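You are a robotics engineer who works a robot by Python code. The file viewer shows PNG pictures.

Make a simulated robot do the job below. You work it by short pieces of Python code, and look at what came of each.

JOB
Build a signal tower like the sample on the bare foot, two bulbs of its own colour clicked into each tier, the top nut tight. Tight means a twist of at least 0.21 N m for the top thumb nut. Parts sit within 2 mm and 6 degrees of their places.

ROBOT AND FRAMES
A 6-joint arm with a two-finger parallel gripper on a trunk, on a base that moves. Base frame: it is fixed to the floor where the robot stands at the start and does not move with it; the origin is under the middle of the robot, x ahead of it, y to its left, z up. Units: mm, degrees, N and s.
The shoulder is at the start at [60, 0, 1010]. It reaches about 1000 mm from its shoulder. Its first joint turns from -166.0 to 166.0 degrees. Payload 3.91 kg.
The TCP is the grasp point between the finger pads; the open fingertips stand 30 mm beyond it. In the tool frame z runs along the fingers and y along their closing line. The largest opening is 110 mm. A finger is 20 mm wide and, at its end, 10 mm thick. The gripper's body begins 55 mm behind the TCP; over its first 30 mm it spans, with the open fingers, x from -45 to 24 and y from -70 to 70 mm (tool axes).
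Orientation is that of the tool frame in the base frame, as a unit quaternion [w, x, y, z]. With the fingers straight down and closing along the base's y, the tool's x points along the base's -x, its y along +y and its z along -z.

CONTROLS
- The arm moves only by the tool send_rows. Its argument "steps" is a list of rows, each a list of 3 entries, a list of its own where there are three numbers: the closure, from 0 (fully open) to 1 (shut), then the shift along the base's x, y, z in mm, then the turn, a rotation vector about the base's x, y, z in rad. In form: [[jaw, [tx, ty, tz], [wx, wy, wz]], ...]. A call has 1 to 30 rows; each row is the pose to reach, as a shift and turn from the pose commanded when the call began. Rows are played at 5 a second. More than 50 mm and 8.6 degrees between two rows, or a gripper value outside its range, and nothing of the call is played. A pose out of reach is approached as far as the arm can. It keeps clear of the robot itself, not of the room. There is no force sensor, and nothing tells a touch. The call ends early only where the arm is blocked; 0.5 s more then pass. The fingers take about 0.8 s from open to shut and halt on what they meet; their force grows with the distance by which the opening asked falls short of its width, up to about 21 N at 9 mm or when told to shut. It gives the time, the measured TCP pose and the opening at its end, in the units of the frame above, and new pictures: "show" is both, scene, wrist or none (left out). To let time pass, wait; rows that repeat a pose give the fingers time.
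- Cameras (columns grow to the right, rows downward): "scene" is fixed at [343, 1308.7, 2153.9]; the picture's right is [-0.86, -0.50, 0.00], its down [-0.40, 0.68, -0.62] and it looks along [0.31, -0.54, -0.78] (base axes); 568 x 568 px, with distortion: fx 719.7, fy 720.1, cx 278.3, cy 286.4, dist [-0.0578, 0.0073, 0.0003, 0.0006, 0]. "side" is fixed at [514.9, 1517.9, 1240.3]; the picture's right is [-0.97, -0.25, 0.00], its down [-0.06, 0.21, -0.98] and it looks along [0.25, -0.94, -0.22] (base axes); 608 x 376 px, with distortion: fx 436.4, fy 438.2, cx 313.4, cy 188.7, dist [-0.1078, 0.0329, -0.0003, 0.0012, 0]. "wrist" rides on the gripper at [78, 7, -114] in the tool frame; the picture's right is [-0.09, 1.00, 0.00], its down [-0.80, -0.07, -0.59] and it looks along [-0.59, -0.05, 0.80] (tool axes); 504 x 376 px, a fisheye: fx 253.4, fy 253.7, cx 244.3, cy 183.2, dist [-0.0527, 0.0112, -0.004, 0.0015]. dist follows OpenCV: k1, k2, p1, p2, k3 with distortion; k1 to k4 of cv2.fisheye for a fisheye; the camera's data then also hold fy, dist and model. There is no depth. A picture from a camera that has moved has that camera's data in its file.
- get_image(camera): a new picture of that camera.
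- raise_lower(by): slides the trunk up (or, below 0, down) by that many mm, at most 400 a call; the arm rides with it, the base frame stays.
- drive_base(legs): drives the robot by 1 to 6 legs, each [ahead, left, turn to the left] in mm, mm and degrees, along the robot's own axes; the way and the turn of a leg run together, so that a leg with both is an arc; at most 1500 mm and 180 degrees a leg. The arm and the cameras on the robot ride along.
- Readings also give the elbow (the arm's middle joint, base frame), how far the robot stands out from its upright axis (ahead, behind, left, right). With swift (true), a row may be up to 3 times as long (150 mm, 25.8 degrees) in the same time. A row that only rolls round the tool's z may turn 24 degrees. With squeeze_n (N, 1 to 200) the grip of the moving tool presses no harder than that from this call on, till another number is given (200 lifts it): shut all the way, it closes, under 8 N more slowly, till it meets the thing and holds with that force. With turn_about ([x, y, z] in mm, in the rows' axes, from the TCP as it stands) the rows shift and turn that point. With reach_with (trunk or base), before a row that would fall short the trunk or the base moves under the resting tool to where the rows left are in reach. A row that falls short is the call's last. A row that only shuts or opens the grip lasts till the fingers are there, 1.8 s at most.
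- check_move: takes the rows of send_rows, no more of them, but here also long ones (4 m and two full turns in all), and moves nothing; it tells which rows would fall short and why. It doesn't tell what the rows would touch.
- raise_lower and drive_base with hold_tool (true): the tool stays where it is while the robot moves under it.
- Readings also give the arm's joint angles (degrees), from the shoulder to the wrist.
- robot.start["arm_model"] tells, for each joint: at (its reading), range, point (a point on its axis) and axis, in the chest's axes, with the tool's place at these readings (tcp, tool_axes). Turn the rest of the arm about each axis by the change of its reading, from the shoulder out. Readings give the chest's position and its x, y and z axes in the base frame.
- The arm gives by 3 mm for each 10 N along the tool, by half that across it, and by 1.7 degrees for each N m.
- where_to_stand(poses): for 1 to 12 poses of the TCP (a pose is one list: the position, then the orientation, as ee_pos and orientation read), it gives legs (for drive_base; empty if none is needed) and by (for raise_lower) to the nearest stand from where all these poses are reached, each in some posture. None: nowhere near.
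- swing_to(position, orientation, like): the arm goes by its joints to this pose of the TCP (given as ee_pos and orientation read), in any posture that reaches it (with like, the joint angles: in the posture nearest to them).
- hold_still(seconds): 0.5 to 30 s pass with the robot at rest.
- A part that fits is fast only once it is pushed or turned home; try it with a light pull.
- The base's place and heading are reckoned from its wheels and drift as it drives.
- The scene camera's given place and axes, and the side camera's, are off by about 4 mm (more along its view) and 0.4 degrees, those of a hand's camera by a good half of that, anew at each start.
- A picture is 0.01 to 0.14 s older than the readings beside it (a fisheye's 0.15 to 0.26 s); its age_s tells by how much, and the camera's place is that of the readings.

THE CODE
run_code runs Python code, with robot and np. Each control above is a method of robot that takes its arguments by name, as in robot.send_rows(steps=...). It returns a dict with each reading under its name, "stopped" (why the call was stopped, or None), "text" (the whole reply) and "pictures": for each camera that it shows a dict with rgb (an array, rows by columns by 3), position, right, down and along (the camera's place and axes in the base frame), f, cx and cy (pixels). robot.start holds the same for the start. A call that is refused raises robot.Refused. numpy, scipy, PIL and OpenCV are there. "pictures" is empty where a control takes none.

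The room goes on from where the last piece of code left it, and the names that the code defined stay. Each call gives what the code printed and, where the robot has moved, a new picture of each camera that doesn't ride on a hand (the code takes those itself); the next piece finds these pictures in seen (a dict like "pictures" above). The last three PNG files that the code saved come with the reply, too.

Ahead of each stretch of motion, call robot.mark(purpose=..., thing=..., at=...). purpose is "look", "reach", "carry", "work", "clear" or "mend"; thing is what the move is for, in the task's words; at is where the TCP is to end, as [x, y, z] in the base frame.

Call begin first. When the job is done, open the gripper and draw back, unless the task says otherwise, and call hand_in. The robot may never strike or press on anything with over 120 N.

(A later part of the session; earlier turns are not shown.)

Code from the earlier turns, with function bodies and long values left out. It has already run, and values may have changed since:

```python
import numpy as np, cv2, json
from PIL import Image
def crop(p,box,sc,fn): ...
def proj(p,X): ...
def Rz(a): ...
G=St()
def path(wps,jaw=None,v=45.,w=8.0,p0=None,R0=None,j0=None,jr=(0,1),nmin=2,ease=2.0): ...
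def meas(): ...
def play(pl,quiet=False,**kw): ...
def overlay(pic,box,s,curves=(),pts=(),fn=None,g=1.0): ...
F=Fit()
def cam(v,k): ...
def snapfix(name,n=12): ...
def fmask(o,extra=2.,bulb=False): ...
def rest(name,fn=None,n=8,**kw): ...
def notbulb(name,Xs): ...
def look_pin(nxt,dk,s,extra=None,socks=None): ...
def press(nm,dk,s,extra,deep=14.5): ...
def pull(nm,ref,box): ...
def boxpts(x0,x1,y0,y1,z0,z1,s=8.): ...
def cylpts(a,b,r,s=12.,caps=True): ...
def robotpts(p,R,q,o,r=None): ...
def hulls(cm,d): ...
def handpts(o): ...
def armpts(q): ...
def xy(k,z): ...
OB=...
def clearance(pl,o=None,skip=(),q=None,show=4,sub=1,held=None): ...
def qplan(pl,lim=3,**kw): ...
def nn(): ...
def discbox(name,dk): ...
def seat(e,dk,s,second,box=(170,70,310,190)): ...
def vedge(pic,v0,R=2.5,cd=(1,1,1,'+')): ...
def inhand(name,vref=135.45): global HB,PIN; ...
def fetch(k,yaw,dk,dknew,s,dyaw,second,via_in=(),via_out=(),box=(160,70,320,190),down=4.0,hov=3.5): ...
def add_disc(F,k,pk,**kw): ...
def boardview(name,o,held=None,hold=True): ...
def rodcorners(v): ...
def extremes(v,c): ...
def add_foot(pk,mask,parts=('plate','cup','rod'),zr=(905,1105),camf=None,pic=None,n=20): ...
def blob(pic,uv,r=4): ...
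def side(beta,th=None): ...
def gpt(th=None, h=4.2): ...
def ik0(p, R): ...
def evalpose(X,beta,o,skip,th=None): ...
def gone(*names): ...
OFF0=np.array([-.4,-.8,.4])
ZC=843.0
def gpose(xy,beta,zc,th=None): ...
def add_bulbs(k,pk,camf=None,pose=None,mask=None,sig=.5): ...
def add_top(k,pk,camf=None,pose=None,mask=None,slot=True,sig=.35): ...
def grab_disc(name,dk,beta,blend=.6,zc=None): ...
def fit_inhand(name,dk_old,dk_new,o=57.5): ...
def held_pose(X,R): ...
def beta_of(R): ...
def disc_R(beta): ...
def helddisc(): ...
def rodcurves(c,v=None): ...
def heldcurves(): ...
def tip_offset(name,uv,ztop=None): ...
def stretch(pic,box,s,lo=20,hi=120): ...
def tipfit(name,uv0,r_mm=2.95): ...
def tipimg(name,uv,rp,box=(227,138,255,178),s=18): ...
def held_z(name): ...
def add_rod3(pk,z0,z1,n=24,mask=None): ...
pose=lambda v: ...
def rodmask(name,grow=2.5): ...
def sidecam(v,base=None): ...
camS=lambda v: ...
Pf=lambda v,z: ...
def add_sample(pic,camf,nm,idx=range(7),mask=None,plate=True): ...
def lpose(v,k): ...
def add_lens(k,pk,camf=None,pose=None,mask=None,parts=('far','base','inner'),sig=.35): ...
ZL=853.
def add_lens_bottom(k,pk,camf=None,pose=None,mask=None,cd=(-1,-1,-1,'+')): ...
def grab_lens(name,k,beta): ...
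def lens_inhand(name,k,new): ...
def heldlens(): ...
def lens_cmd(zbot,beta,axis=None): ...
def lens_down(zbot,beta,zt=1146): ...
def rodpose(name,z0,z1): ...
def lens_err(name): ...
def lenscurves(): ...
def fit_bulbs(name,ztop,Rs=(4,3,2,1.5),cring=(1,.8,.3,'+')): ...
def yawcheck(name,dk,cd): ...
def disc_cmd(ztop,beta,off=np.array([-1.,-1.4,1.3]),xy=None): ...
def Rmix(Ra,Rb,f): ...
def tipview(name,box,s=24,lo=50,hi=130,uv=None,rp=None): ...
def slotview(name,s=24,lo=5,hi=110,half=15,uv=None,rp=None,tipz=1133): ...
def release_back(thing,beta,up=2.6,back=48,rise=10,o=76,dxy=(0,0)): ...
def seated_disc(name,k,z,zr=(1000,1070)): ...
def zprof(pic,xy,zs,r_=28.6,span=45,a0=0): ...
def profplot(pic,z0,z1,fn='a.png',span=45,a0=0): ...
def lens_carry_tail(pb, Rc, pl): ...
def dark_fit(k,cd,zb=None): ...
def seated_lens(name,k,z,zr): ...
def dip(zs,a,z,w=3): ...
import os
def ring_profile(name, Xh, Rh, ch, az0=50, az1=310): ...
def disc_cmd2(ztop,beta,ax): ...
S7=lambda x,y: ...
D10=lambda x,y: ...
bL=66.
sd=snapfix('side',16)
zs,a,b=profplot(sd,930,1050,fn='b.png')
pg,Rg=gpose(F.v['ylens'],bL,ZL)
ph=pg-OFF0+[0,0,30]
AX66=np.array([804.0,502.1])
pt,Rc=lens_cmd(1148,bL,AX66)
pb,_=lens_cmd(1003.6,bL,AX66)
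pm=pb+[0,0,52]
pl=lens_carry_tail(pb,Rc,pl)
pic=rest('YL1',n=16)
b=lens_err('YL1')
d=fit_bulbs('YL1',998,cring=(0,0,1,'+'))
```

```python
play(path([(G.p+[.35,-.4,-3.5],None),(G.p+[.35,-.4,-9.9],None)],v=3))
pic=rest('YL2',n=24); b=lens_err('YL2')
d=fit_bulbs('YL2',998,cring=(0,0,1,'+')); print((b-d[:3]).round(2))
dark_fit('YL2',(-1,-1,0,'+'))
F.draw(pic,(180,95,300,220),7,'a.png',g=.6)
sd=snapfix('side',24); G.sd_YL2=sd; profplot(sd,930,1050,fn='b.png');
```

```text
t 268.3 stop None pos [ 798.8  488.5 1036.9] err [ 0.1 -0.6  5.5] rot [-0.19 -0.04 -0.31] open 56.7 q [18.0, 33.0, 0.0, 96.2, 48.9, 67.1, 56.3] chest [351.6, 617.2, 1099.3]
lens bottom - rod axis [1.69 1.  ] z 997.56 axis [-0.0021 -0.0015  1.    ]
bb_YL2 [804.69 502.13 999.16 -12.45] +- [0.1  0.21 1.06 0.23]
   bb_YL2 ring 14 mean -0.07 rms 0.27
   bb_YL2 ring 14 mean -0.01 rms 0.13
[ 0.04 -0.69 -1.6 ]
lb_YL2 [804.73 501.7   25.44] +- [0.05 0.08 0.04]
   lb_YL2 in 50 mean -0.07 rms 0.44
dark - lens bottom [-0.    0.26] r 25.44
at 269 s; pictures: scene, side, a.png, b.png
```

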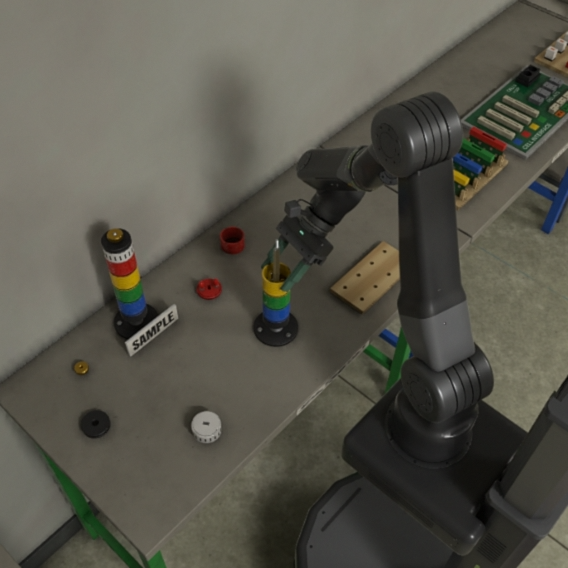

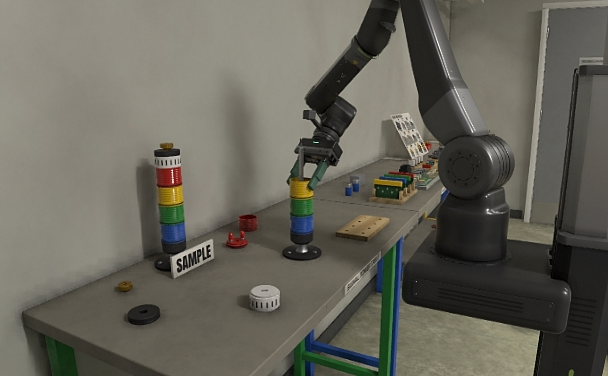

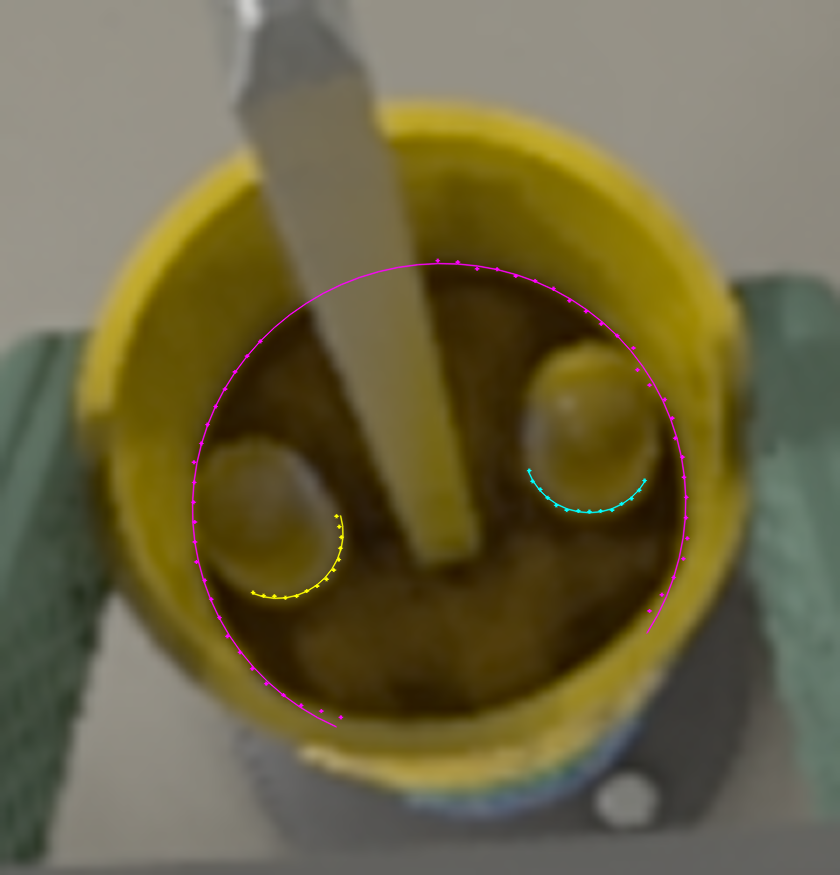

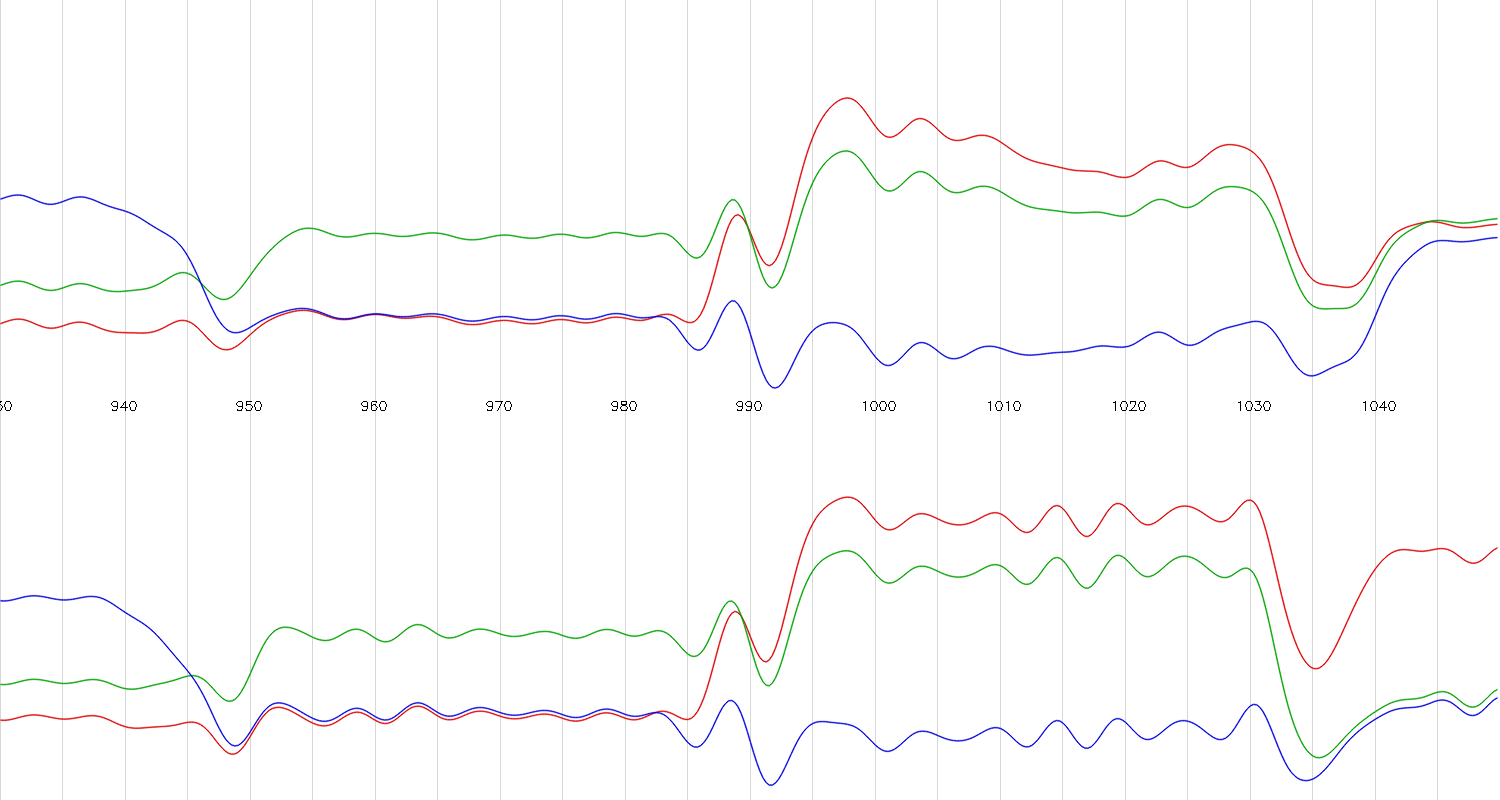

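```python
G.seat['ylens']=(G.p.copy(),G.R.copy(),G.Xh.copy(),G.Rh.copy())
OB['stack']=(*F.v['foot'],29,1032); OB.pop('stackb',None)
release_back('yellow lens',66,up=3.6,back=52,rise=6)
pic=rest('YL3',n=12)
F.var('yl_s',[*F.v['foot'],1031.2],[3,3,4]); rm=rodmask('YL3',5); fm=fmask(76)
add_lens('yl_s','YL3',pose=lambda v:(v['yl_s'],np.eye(3)),mask=lambda uv,rm=rm,fm=fm:rm(uv)&fm(uv),parts=('outer','inner')); F.solve(Rs=(6,4,2,1.5),only=['yl_s']); F.report(['yl_s'],curves='yl_s')
F.draw(pic,(130,0,370,220),4,'a.png')
sd=snapfix('side',24); G.sd_YL3=sd; profplot(sd,930,1050,fn='b.png');
bRd=86.
pg,Rg=gpose(F.v['rdisc2'],bRd,ZC); ph=pg-OFF0+[0,0,26]; print(G.p,ph)
pl=path([(np.array([850,420,1030.]),Rmix(G.R,Rg,.3)),(np.array([955,448,960.]),Rmix(G.R,Rg,.8)),(ph,Rg)],v=42)
L,qs=clearance(pl+[(G.jaw,pg,Rg)],o=76,show=9)
```

```text
n 7 q [18. 33. 94. 46. 67. 54.] [24. 34. 96. 49. 72. 56.] ikerr 0.0 dq [2. 0. 1. 1. 2. 1.]
  clear [('finger-stack', 2, 0), ('body-stack', 44, 0), ('flange-stack', 94, 0), ('camera-stack', 120, 0)]
t 270.6 stop None pos [ 778.4  438.8 1043.1] err [ 0.8 -2.8  2.1] rot [ 0.07 -0.05 -0.2 ] open 76.4 q [24.8, 33.6, 0.0, 93.9, 45.6, 72.2, 53.7] chest [352.0, 616.7, 1099.1]
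yl_s [ 804.14  500.28 1032.29] +- [0.06 0.12 0.18]
   yl_s YL3 outer 37 mean -0.04 rms 0.32
   yl_s YL3 inner 35 mean 0.02 rms 0.35
[ 777.5510362   441.62369935 1041.04605554] [987.07995076 474.50126712 897.12677771]
n 10 q [ 8. 35. 56. 43. 73. 54.] [24. 69. 92. 45. 79. 57.] ikerr 0.0 dq [3. 5. 7. 1. 2. 1.]
  clear [('finger-table', 2, 9), ('finger-stack', 8, 1), ('finger-rdisc', 9, 9), ('body-rlens', 21, 9), ('finger-rbulb-1', 22, 8), ('finger-rbulb1', 22, 9), ('finger-rod', 30, 1), ('fore-rod', 36, 9), ('fork-wall', 37, 9)]
at 271 s; pictures: scene, side, a.png, b.png
```

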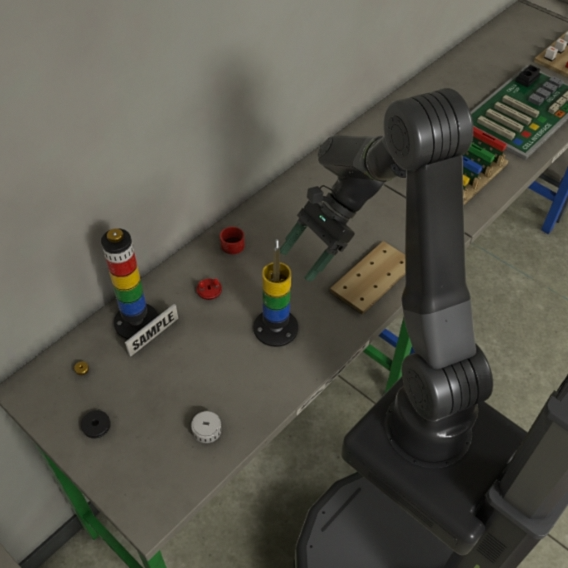

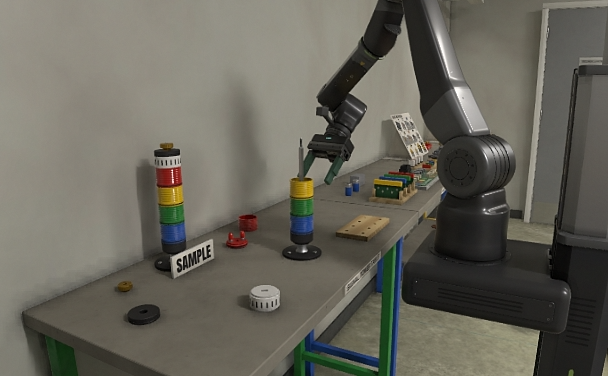

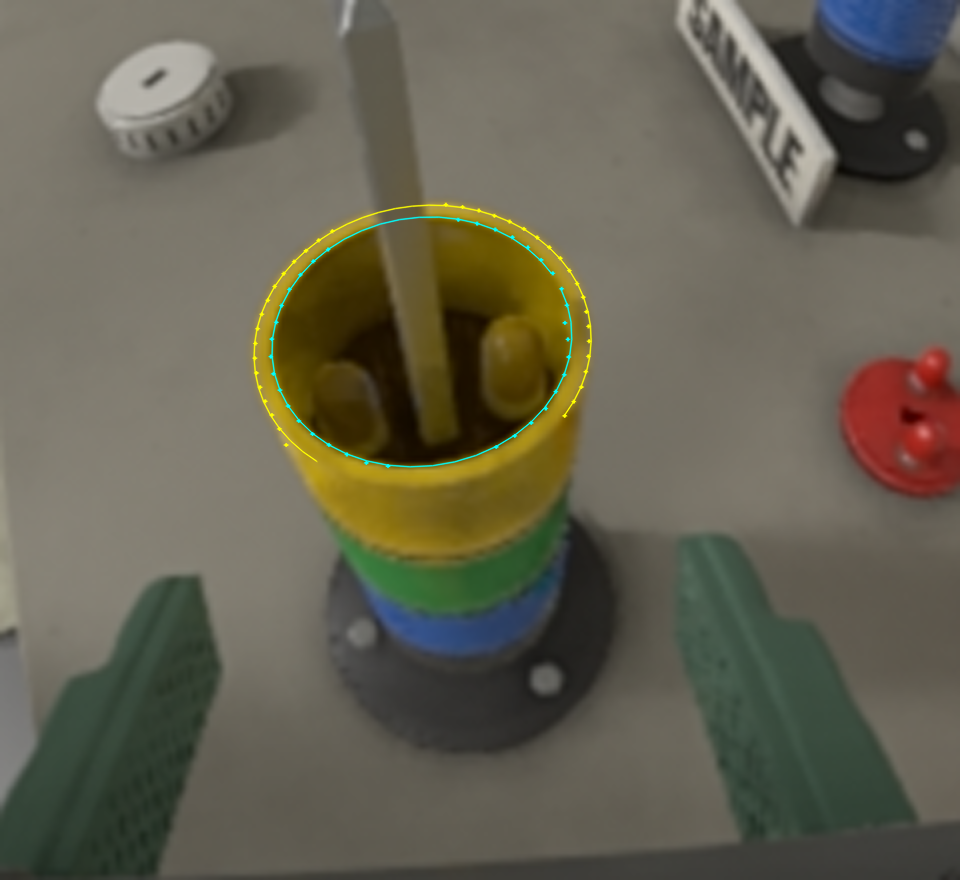

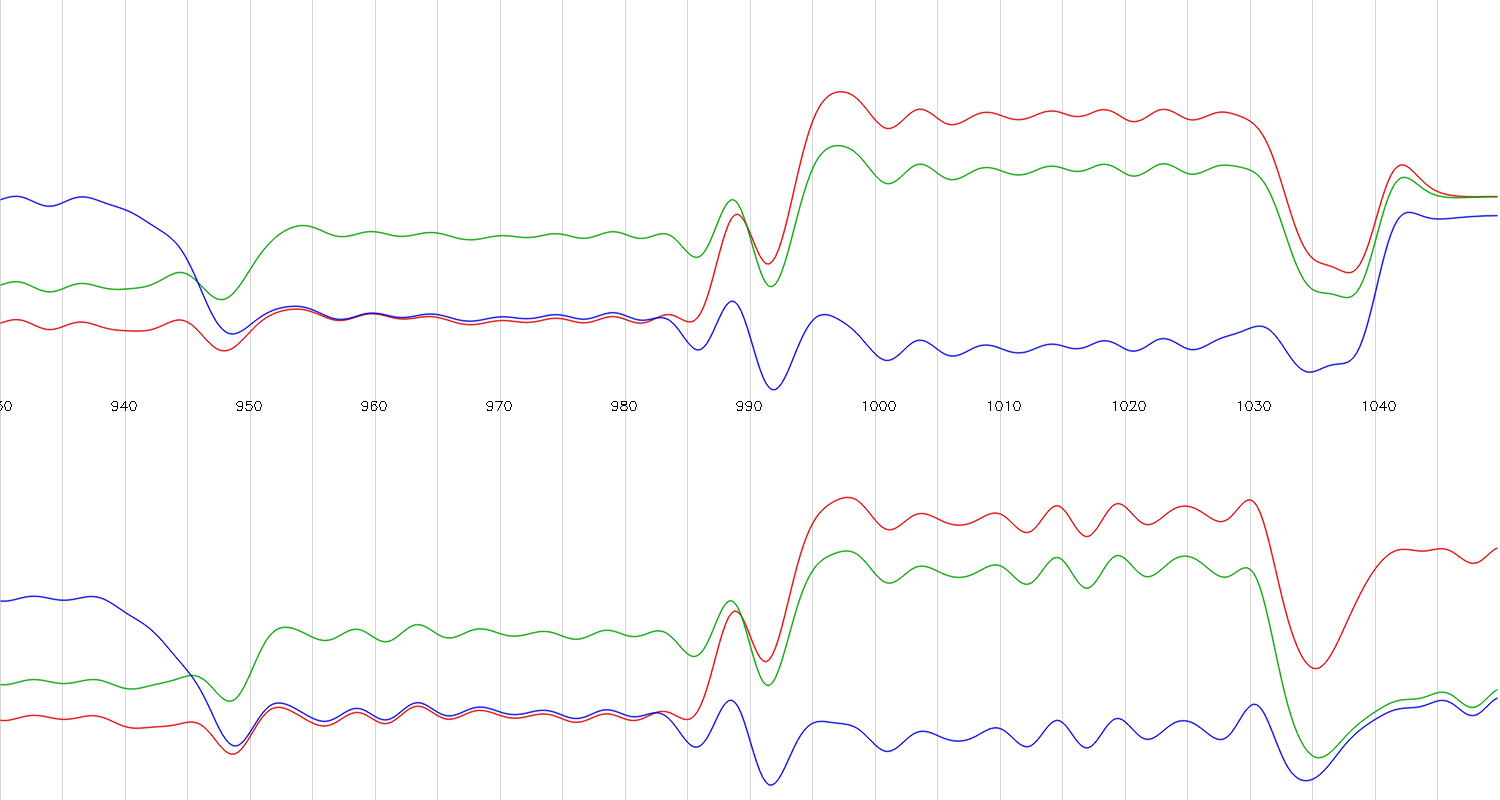

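```python
pl=path([(np.array([805,418,1038.]),Rmix(G.R,Rg,.12)),(np.array([870,410,1018.]),Rmix(G.R,Rg,.4)),(np.array([958,446,955.]),Rmix(G.R,Rg,.85)),(ph,Rg)],v=40)
robot.mark(purpose='reach',thing='red disc',at=[float(x) for x in pg])
qplan(pl,o=76,show=7); play(pl)
pic=rest('Rh',n=12)
F.var('rdisc3',F.v['rdisc2'],[3,3,6]); add_top('rdisc3','Rh',mask=fmask(G.r['opening'])); F.solve(Rs=(5,3,2,1.5),only=['d_Rh','rdisc3']); F.report(['d_Rh','rdisc3'],curves='rdisc3')
F.draw(pic,(130,60,370,240),4,'a.png')
```

```text
n 10 q [ 8. 35. 56. 42. 73. 54.] [24. 66. 92. 45. 80. 57.] ikerr 0.0 dq [3. 4. 6. 1. 2. 1.]
  clear [('finger-rdisc', 17, 9), ('finger-stack', 18, 2), ('finger-rbulb-1', 22, 9), ('finger-rbulb1', 22, 8), ('finger-table', 28, 9), ('fork-wall', 38, 9), ('body-rlens', 39, 9)]
t 273.6 stop None pos [987.9 474.7 897.5] err [0.8 0.2 0.4] rot [ 0.02 -0.11  0.37] open 76.4 q [8.4, 66.0, 0.0, 56.5, 42.8, 77.6, 55.2] chest [353.6, 615.2, 1099.6]
d_Rh [-0.06 -0.05 -0.5  -0.04 -0.    0.  ] +- [0.49 0.49 0.26 0.1  0.1  0.1 ]
rdisc3 [989.89 489.18  44.89] +- [0.5  0.5  0.41]
   rdisc3 Rh rim 60 mean 0.07 rms 0.25
   rdisc3 Rh ring 10 mean 0.21 rms 0.35
   rdisc3 Rh slotL 6 mean 0.07 rms 0.12
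   rdisc3 Rh slotS 3 mean -0.18 rms 0.18
   rdisc3 Rh ring 10 mean 0.47 rms 0.58
   rdisc3 Rh slotL 6 mean -0.09 rms 0.13
   rdisc3 Rh slotS 3 mean 0.01 rms 0.04
at 274 s; pictures: scene, side, a.png
```

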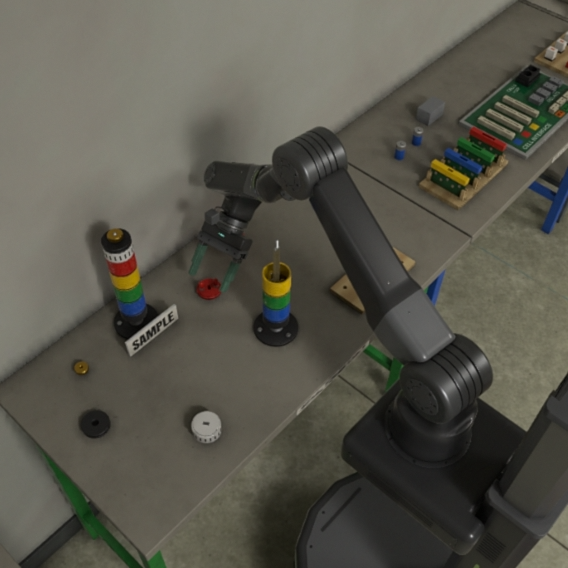

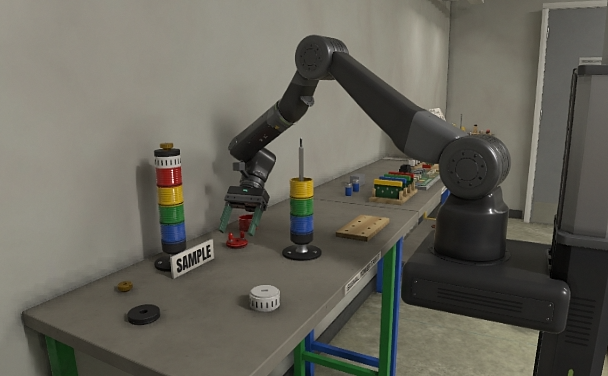

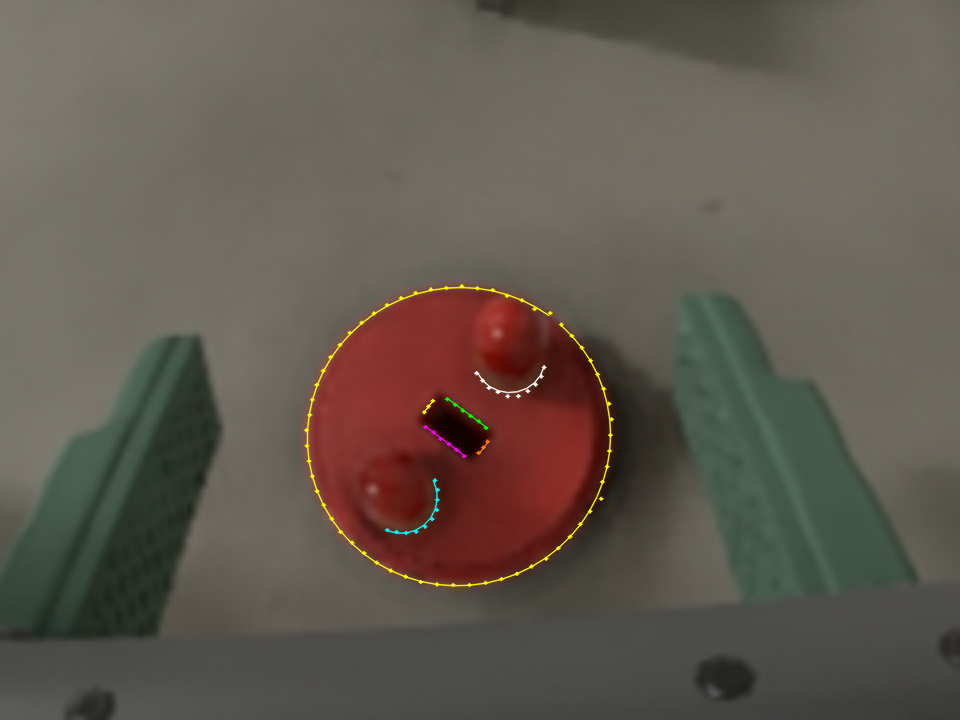

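```python
grab_disc('Rh','rdisc3',bRd,zc=843.8)
pic=rest('Rg',n=16)
fit_inhand('Rg','rdisc3','rdisc4')
F.report(['rdisc4'],curves='rdisc4')
yawcheck('Rg','rdisc4',None)
F.draw(pic,(180,100,300,220),8,'a.png')
print(beta_of(held_pose([0,0,0],disc_R(30))[1]))
```

```text
t 276.3 stop None pos [988.3 474.8 874. ] err [-0.2 -0.8  1.9] rot [-0.22 -0.01 -0.11] open 55.0 q [8.4, 68.5, 0.0, 55.8, 43.0, 76.1, 54.4] chest [353.6, 615.2, 1099.6]
d_Rg [ 0.02 -0.03 -1.13 -0.08 -0.01  0.  ] +- [0.49 0.49 0.25 0.1  0.1  0.1 ]
rdisc4 [989.34 490.43  41.35] +- [0.5  0.5  0.37]
in hand [-1.02 -0.14 24.55] corner z 843.74 corner off axis [-0.06 -2.72]
rdisc4 [989.34 490.43  41.35] +- [0.5  0.5  0.37]
   rdisc4 Rg rim 44 mean 0.12 rms 0.32
   rdisc4 Rg ring 10 mean 0.14 rms 0.41
   rdisc4 Rg slotL 6 mean 0.13 rms 0.15
   rdisc4 Rg slotS 3 mean -0.08 rms 0.12
   rdisc4 Rg ring 9 mean 0.30 rms 0.52
   rdisc4 Rg slotL 6 mean -0.08 rms 0.13
   rdisc4 Rg slotS 3 mean 0.02 rms 0.04
yc_Rg [989.34 490.31  41.12   5.53  18.88] +- [0.06 0.13 0.23 0.09 0.38]
   yc_Rg bulb 17 mean 0.12 rms 0.41
   yc_Rg bulb 17 mean -0.03 rms 0.19
31.91034519111813
at 277 s; pictures: scene, side, a.png
```

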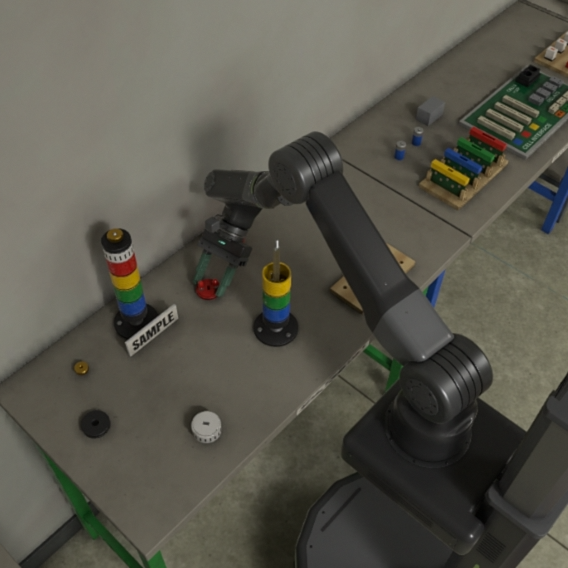

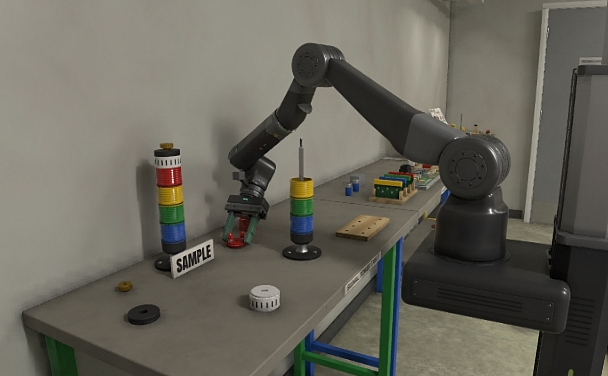

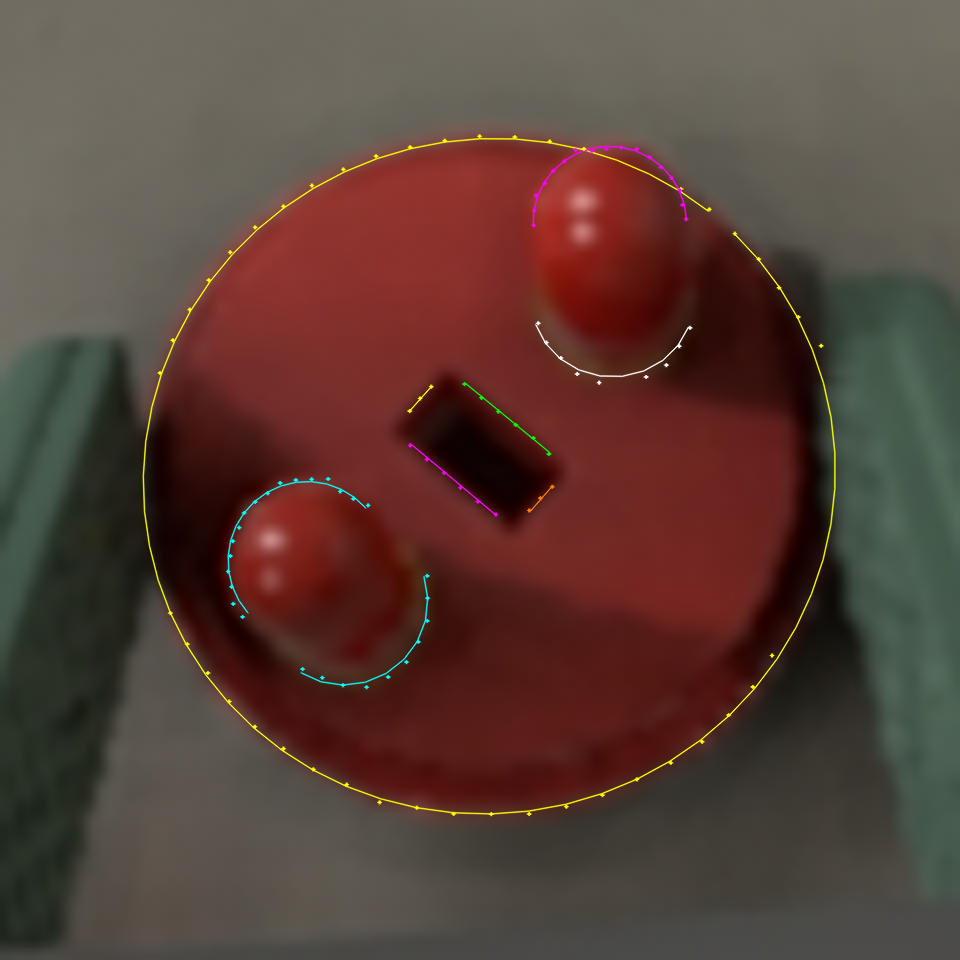

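```python
gone('rdisc')
G.Rh=G.Rh@Rz(-.1)
AXr=(803.45,502.8)
pt,Rc=disc_cmd2(1150.0,32,AXr); print(pt,beta_of(Rc))
pl=path([(G.p+[-2,0,40],Rmix(G.R,Rc,.02)),(np.array([935,468,1050.]),Rmix(G.R,Rc,.35)),(pt+[72,-12,12],Rmix(G.R,Rc,.78)),(pt+[14,-2,22],Rmix(G.R,Rc,.98)),(pt+[0,0,12],Rc)],v=42)
pl=pl[:-1]+[(1.,pt+[0,0,z],Rc) for z in(12,6,1.5,0)]
robot.mark(purpose='carry',thing='red disc',at=[float(x) for x in disc_cmd2(1042.5,32,AXr)[0]])
L,qs=clearance(pl[:-3],o=55,held=helddisc(),show=8); print([(round(p[0]),round(p[1]),round(p[2])) for j,p,R in pl])
assert L[0][1][0]>8
play(pl)
pic=rest('R4',n=24); print(held_z('R4'))
Image.fromarray(slotview('R4',lo=10,hi=130)).save('a.png')
overlay(pic,(180,100,300,220),7,heldcurves(),fn='b.png',g=.8);
c=cam(F.v,'R4'); print(tip_offset('R4',proj(c,[*F.v['foot'],1133])[0]))
```

```text
[ 789.75460377  493.97870732 1167.09562282] 32.29441237268592
n 12 q [ 8.  7. 56. 43. 56. 55.] [ 14.  67. 102.  47.  77. 101.] ikerr 0.0 dq [1. 7. 7. 1. 5. 7.]
  clear [('held-table', 13, 0), ('held-rod', 13, 11), ('finger-table', 15, 0), ('finger-rod', 24, 11), ('body-rlens', 31, 0), ('body-rod', 34, 6), ('fork-wall', 37, 0), ('fore-rod', 38, 0)]
[(988, 476, 885), (986, 476, 918), (976, 474, 958), (961, 471, 996), (943, 468, 1033), (926, 468, 1071), (911, 471, 1110), (893, 475, 1147), (867, 481, 1177), (831, 487, 1187), (799, 493, 1187), (790, 494, 1179), (790, 494, 1173), (790, 494, 1169), (790, 494, 1167)]
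t 280.6 stop None pos [ 789.8  490.9 1166.2] err [ 0.  -3.1 -0.9] rot [-0.16  0.18  0.06] open 55.0 q [15.0, 8.4, 0.0, 102.0, 47.1, 54.9, 96.9] chest [351.3, 617.6, 1100.0]
1148.0652379593175
[-0.54292714 -0.01429547  0.        ]
at 281 s; pictures: scene, side, a.png, b.png
```

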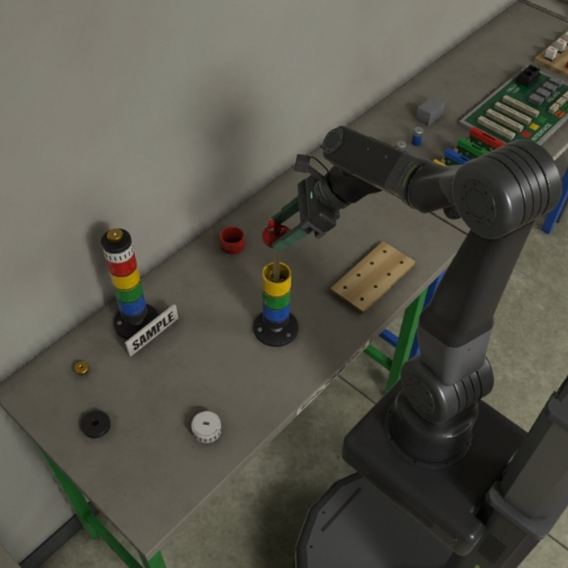

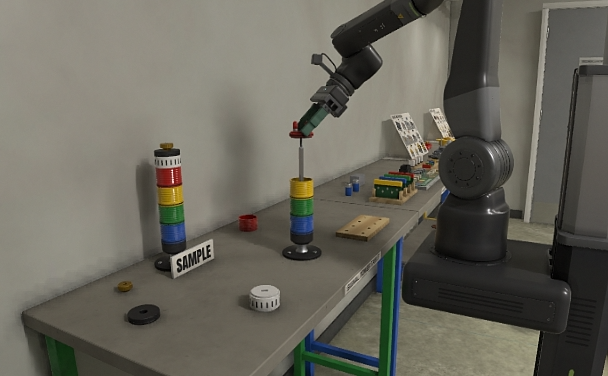

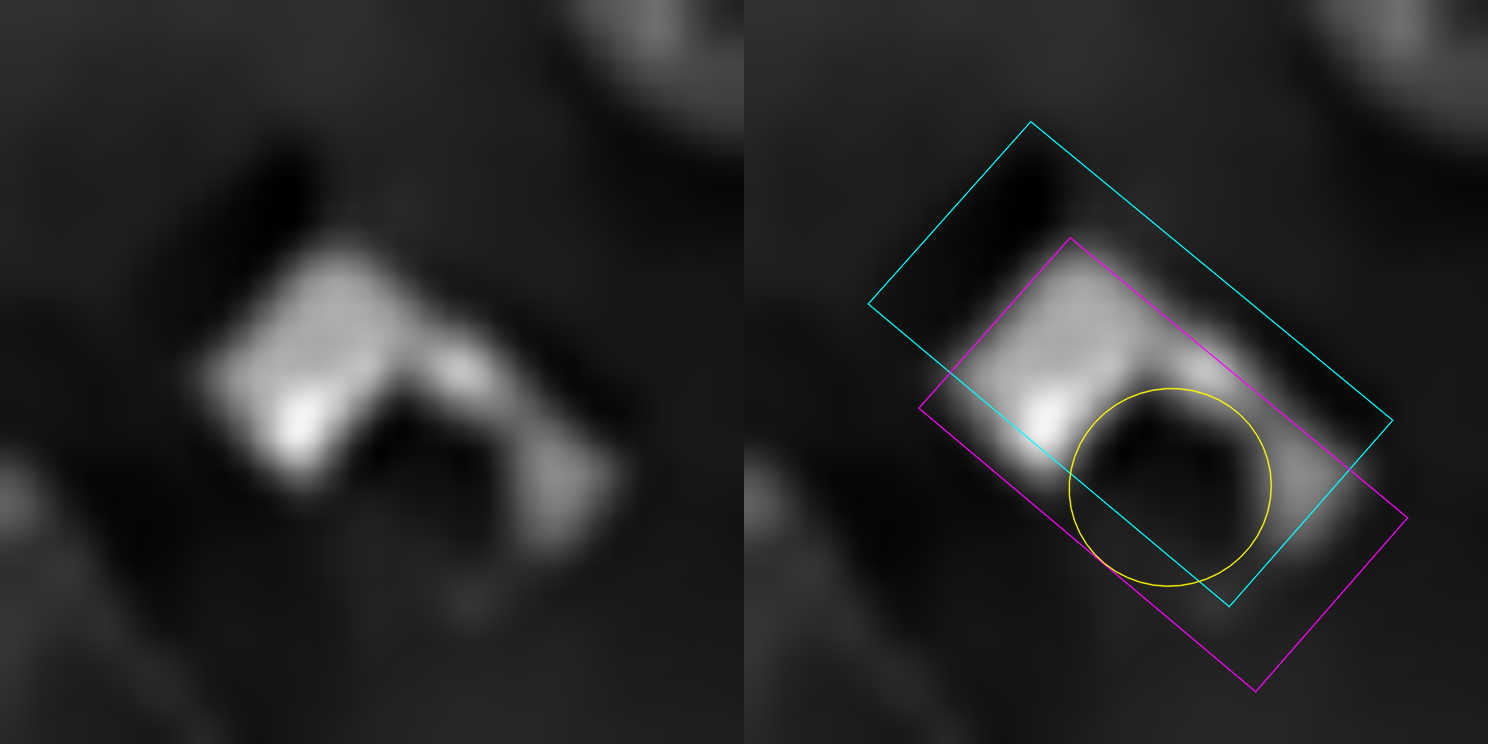

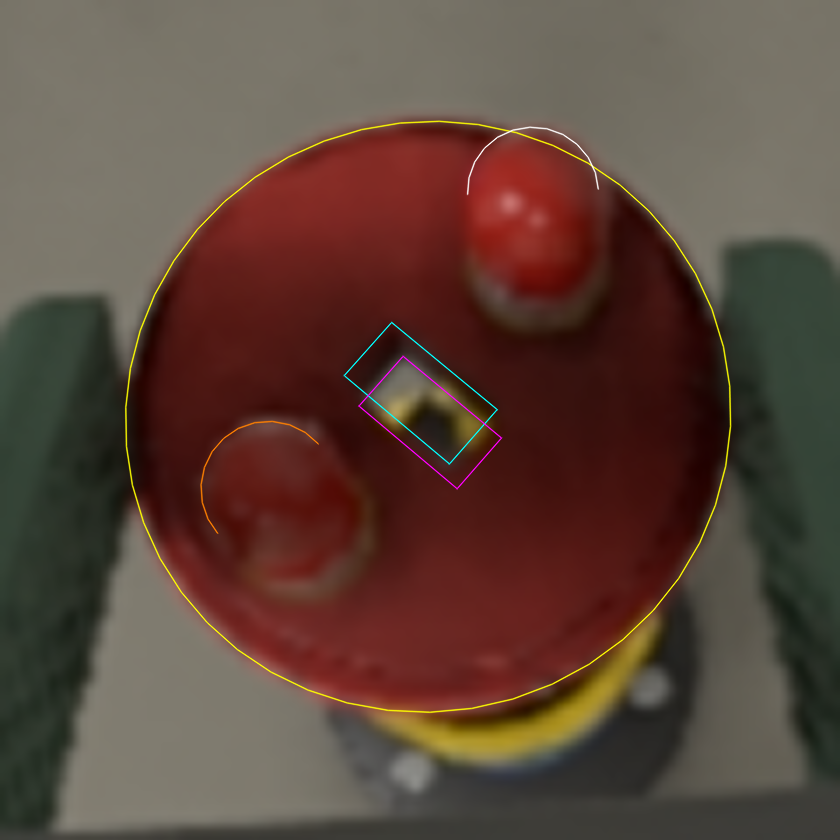

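```python
play(path([(G.p+[-.2,0,-2],None),(G.p+[-.2,0,-8.0],None)],v=4))
e=(meas()[0]-G.p); print(e)
if e[2]<3.0:
    play(path([(G.p+[0,0,-14.5],None)],v=7))
pic=rest('R5',n=24); print(held_z('R5'))
Image.fromarray(slotview('R5',lo=5,hi=130)).save('a.png')
overlay(pic,(180,100,300,220),7,heldcurves(),fn='b.png',g=.8);
```

```text
t 282.4 stop None pos [ 789.9  491.9 1160.6] err [ 0.3 -2.1  1.5] rot [-0.13  0.08  0.05] open 55.0 q [15.1, 8.9, 0.0, 102.6, 47.8, 54.1, 95.7] chest [351.3, 617.7, 1100.0]
[ 0.34539623 -2.07870732  1.50437718]
t 283.6 stop None pos [ 789.7  491.  1145.5] err [ 0.1 -3.   0.9] rot [-0.13  0.08  0.05] open 55.0 q [15.5, 10.5, 0.0, 103.7, 49.3, 52.7, 93.0] chest [351.5, 617.6, 1100.0]
1127.1490321360404
at 284 s; pictures: scene, side, a.png, b.png
```

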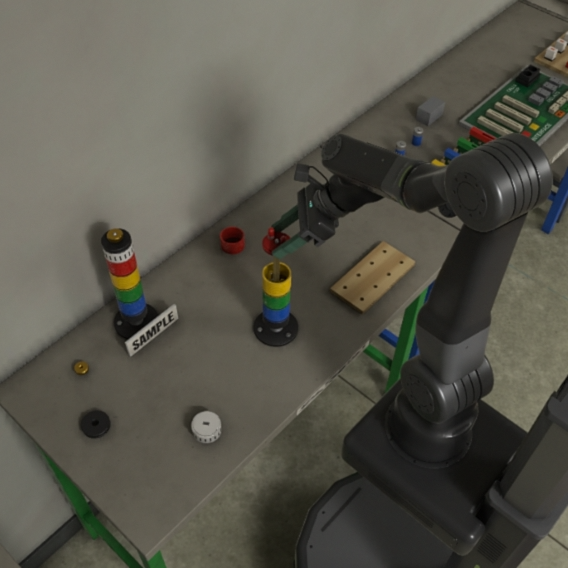

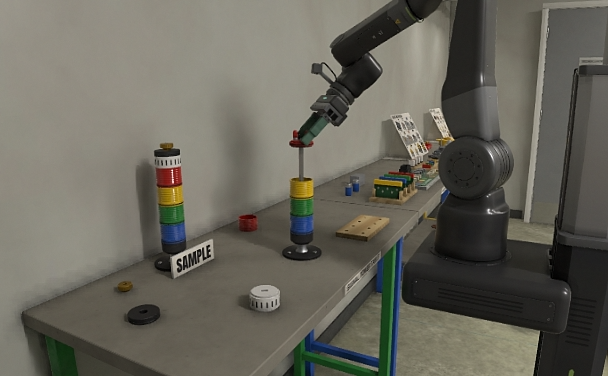

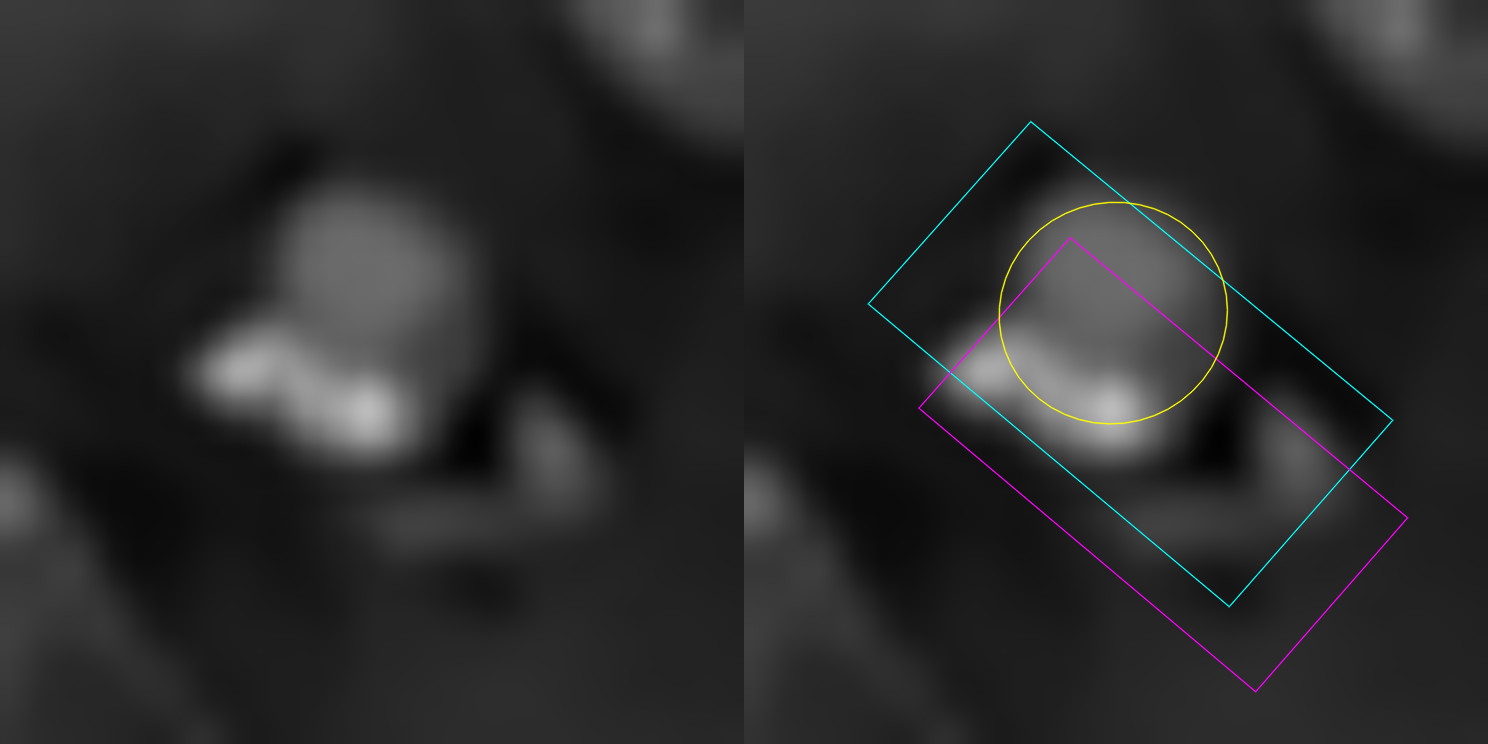

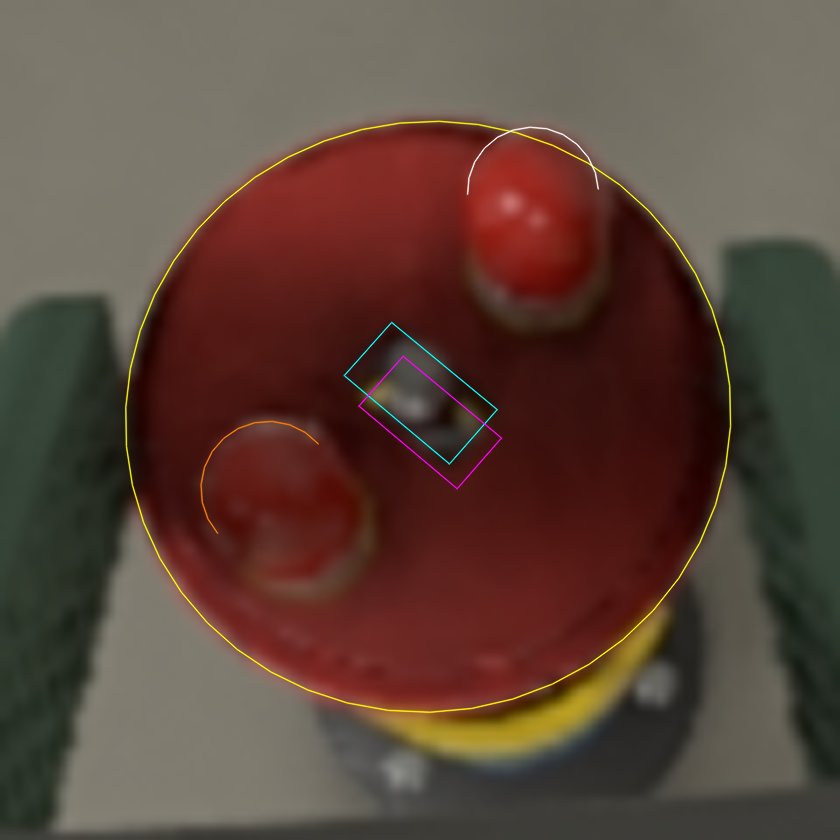

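```python
p1=G.p+[.45,.1,-1]
play([(1.,p1,G.R)]+path([(p1+[0,0,-10],None)],p0=p1,v=3))
e=(meas()[0]-G.p)
assert e[2]<3, e
zt=1041.7+1.0+5; dz=zt-(G.p[2]+1.2+(G.R@G.Xh)[2]); print(dz)
play(path([(G.p+[0,0,dz],None)],v=16))
pic=rest('R7',n=16); print(held_z('R7'))
rodpose('R7',1060,1102); c=cam(F.v,'R7'); print('disc - axis',((c['tp']+c['tR']@G.Xh)[:2]-F.v['foot']).round(2))
F.draw(pic,(170,40,310,220),5,'c.png')
overlay(pic,(180,100,300,220),7,heldcurves(),fn='b.png',g=.7);
sd=snapfix('side'); crop(sd,(270,140,340,240),9,'a.png')
```

```text
t 285.7 stop None pos [ 791.2  492.2 1135.2] err [ 1.2 -1.9  1.6] rot [-0.16  0.18  0.06] open 55.0 q [15.3, 11.5, 0.0, 104.4, 50.3, 51.4, 91.4] chest [351.3, 617.6, 1100.0]
-68.70000000000005
t 287.4 stop None pos [ 789.6  492.7 1065.8] err [-0.4 -1.4  0.9] rot [-0.16  0.18  0.06] open 55.0 q [16.8, 20.1, 0.0, 108.2, 59.1, 45.2, 76.9] chest [351.6, 617.5, 1100.0]
1047.1582002499015
d_R7 [ 0.16  0.3   0.    0.05  0.05 -0.05] +- [0.13 0.13 0.5  0.09 0.08 0.1 ]
   rod3 R7 24 mean -0.04 rms 0.16
   rod3 R7 24 mean 0.12 rms 0.25
   rod3 R7 24 mean 0.11 rms 0.77
disc - axis [0.71 1.29]
at 288 s; pictures: scene, side, c.png, b.png, a.png
```

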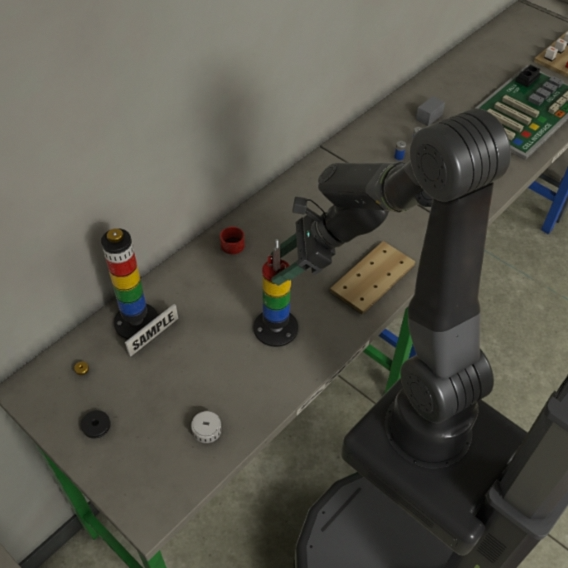

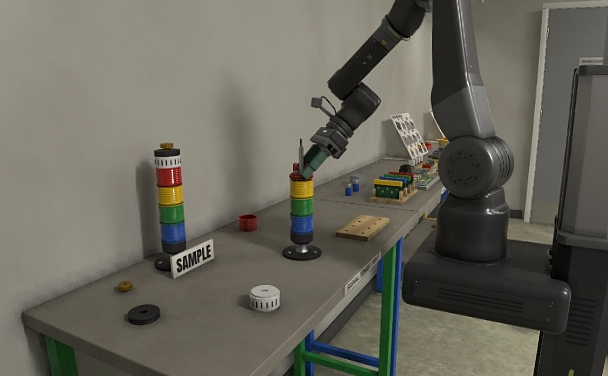

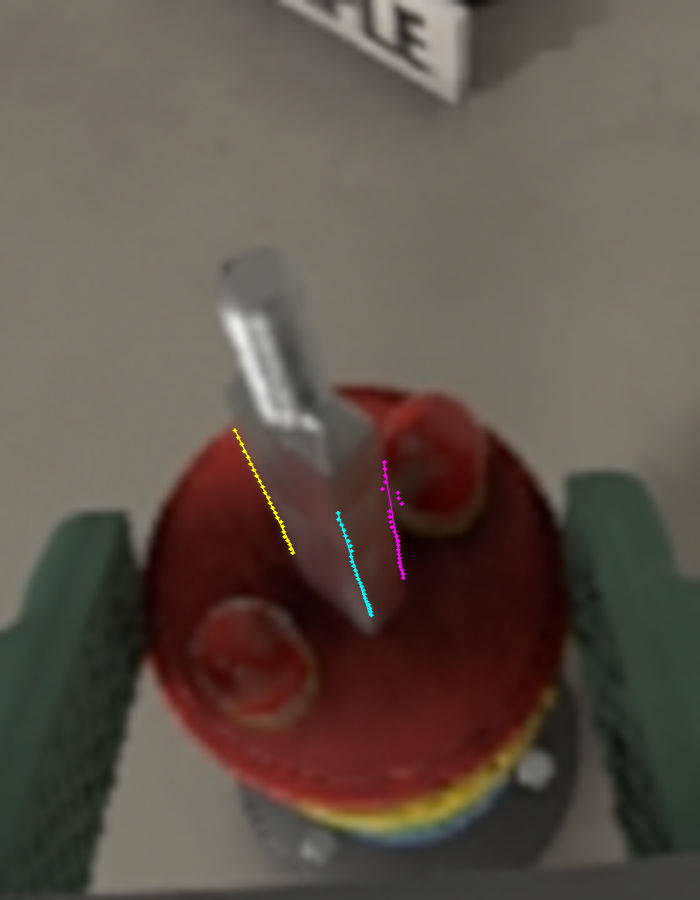

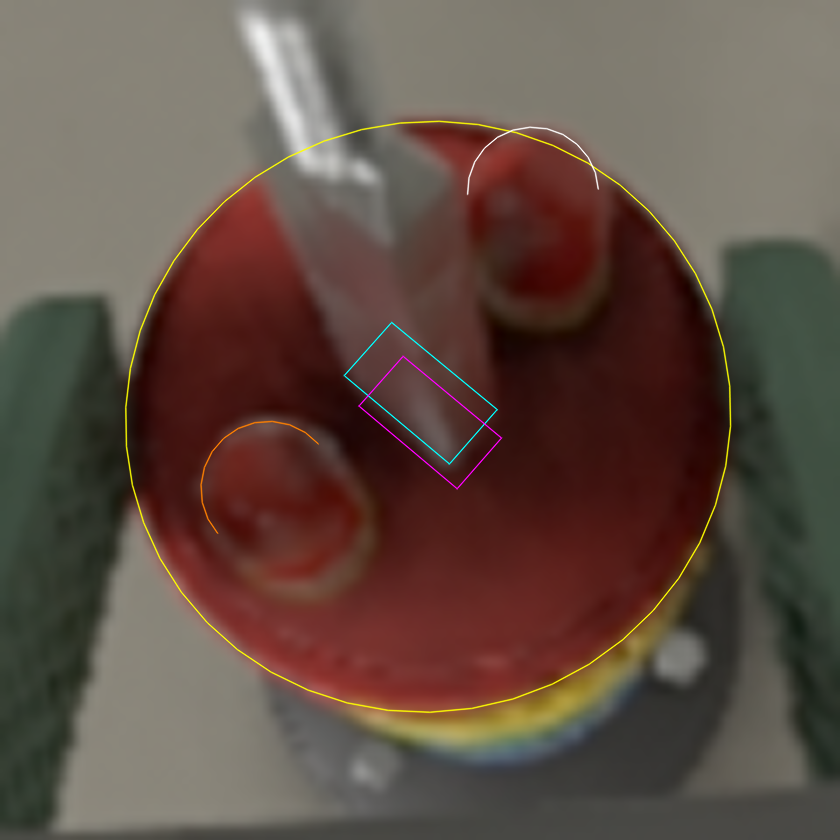

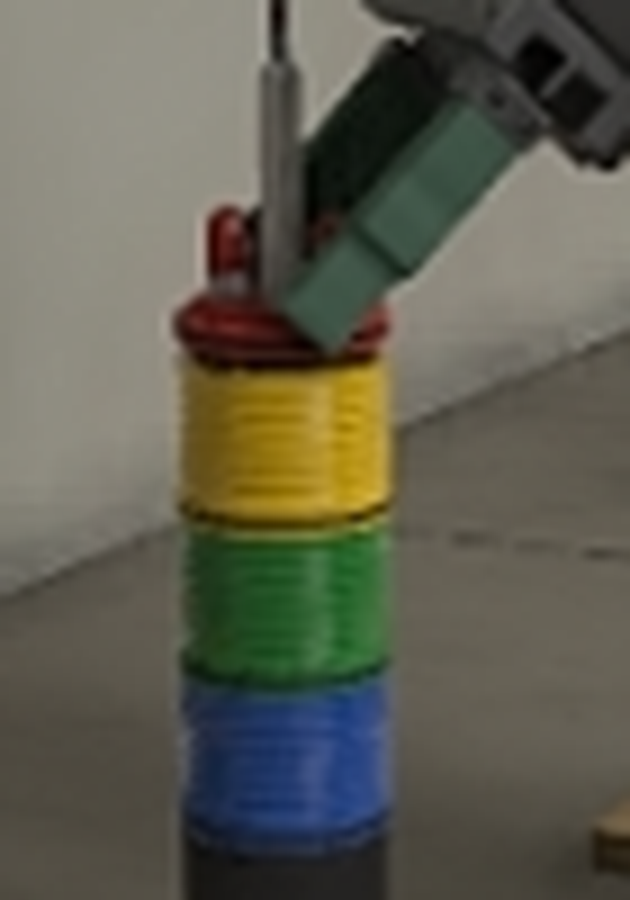

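```python
play(path([(G.p+[-.6,-.9,-2],None),(G.p+[-.6,-.9,-7.8],None)],v=2.5))
pic=rest('R8',n=16); print(held_z('R8'))
overlay(pic,(180,100,300,220),7,heldcurves(),fn='c.png',g=.7);
sd=snapfix('side',24); G.sd_R8=sd; zs,a,b=profplot(sd,970,1090,fn='b.png',span=25,a0=25)
print([dip(zs,x,z) for x in(a,b) for z in(992,1035)])
A_=overlay(sd,(280,150,325,220),12,[],g=.7); B_=overlay(sd,(148,150,193,220),12,[],g=.7)
Image.fromarray(np.hstack([A_,B_])).save('a.png')
```

```text
t 289.2 stop None pos [ 790.3  491.8 1061.3] err [ 0.9 -1.4  4.2] rot [-0.24 -0.33 -0.04] open 55.0 q [17.3, 20.9, 0.0, 108.4, 60.4, 45.0, 75.0] chest [351.2, 617.4, 1099.7]
1042.240868040487
[np.float64(991.75), np.float64(1035.0), np.float64(991.5), np.float64(1035.25)]
at 290 s; pictures: scene, side, c.png, b.png, a.png
```

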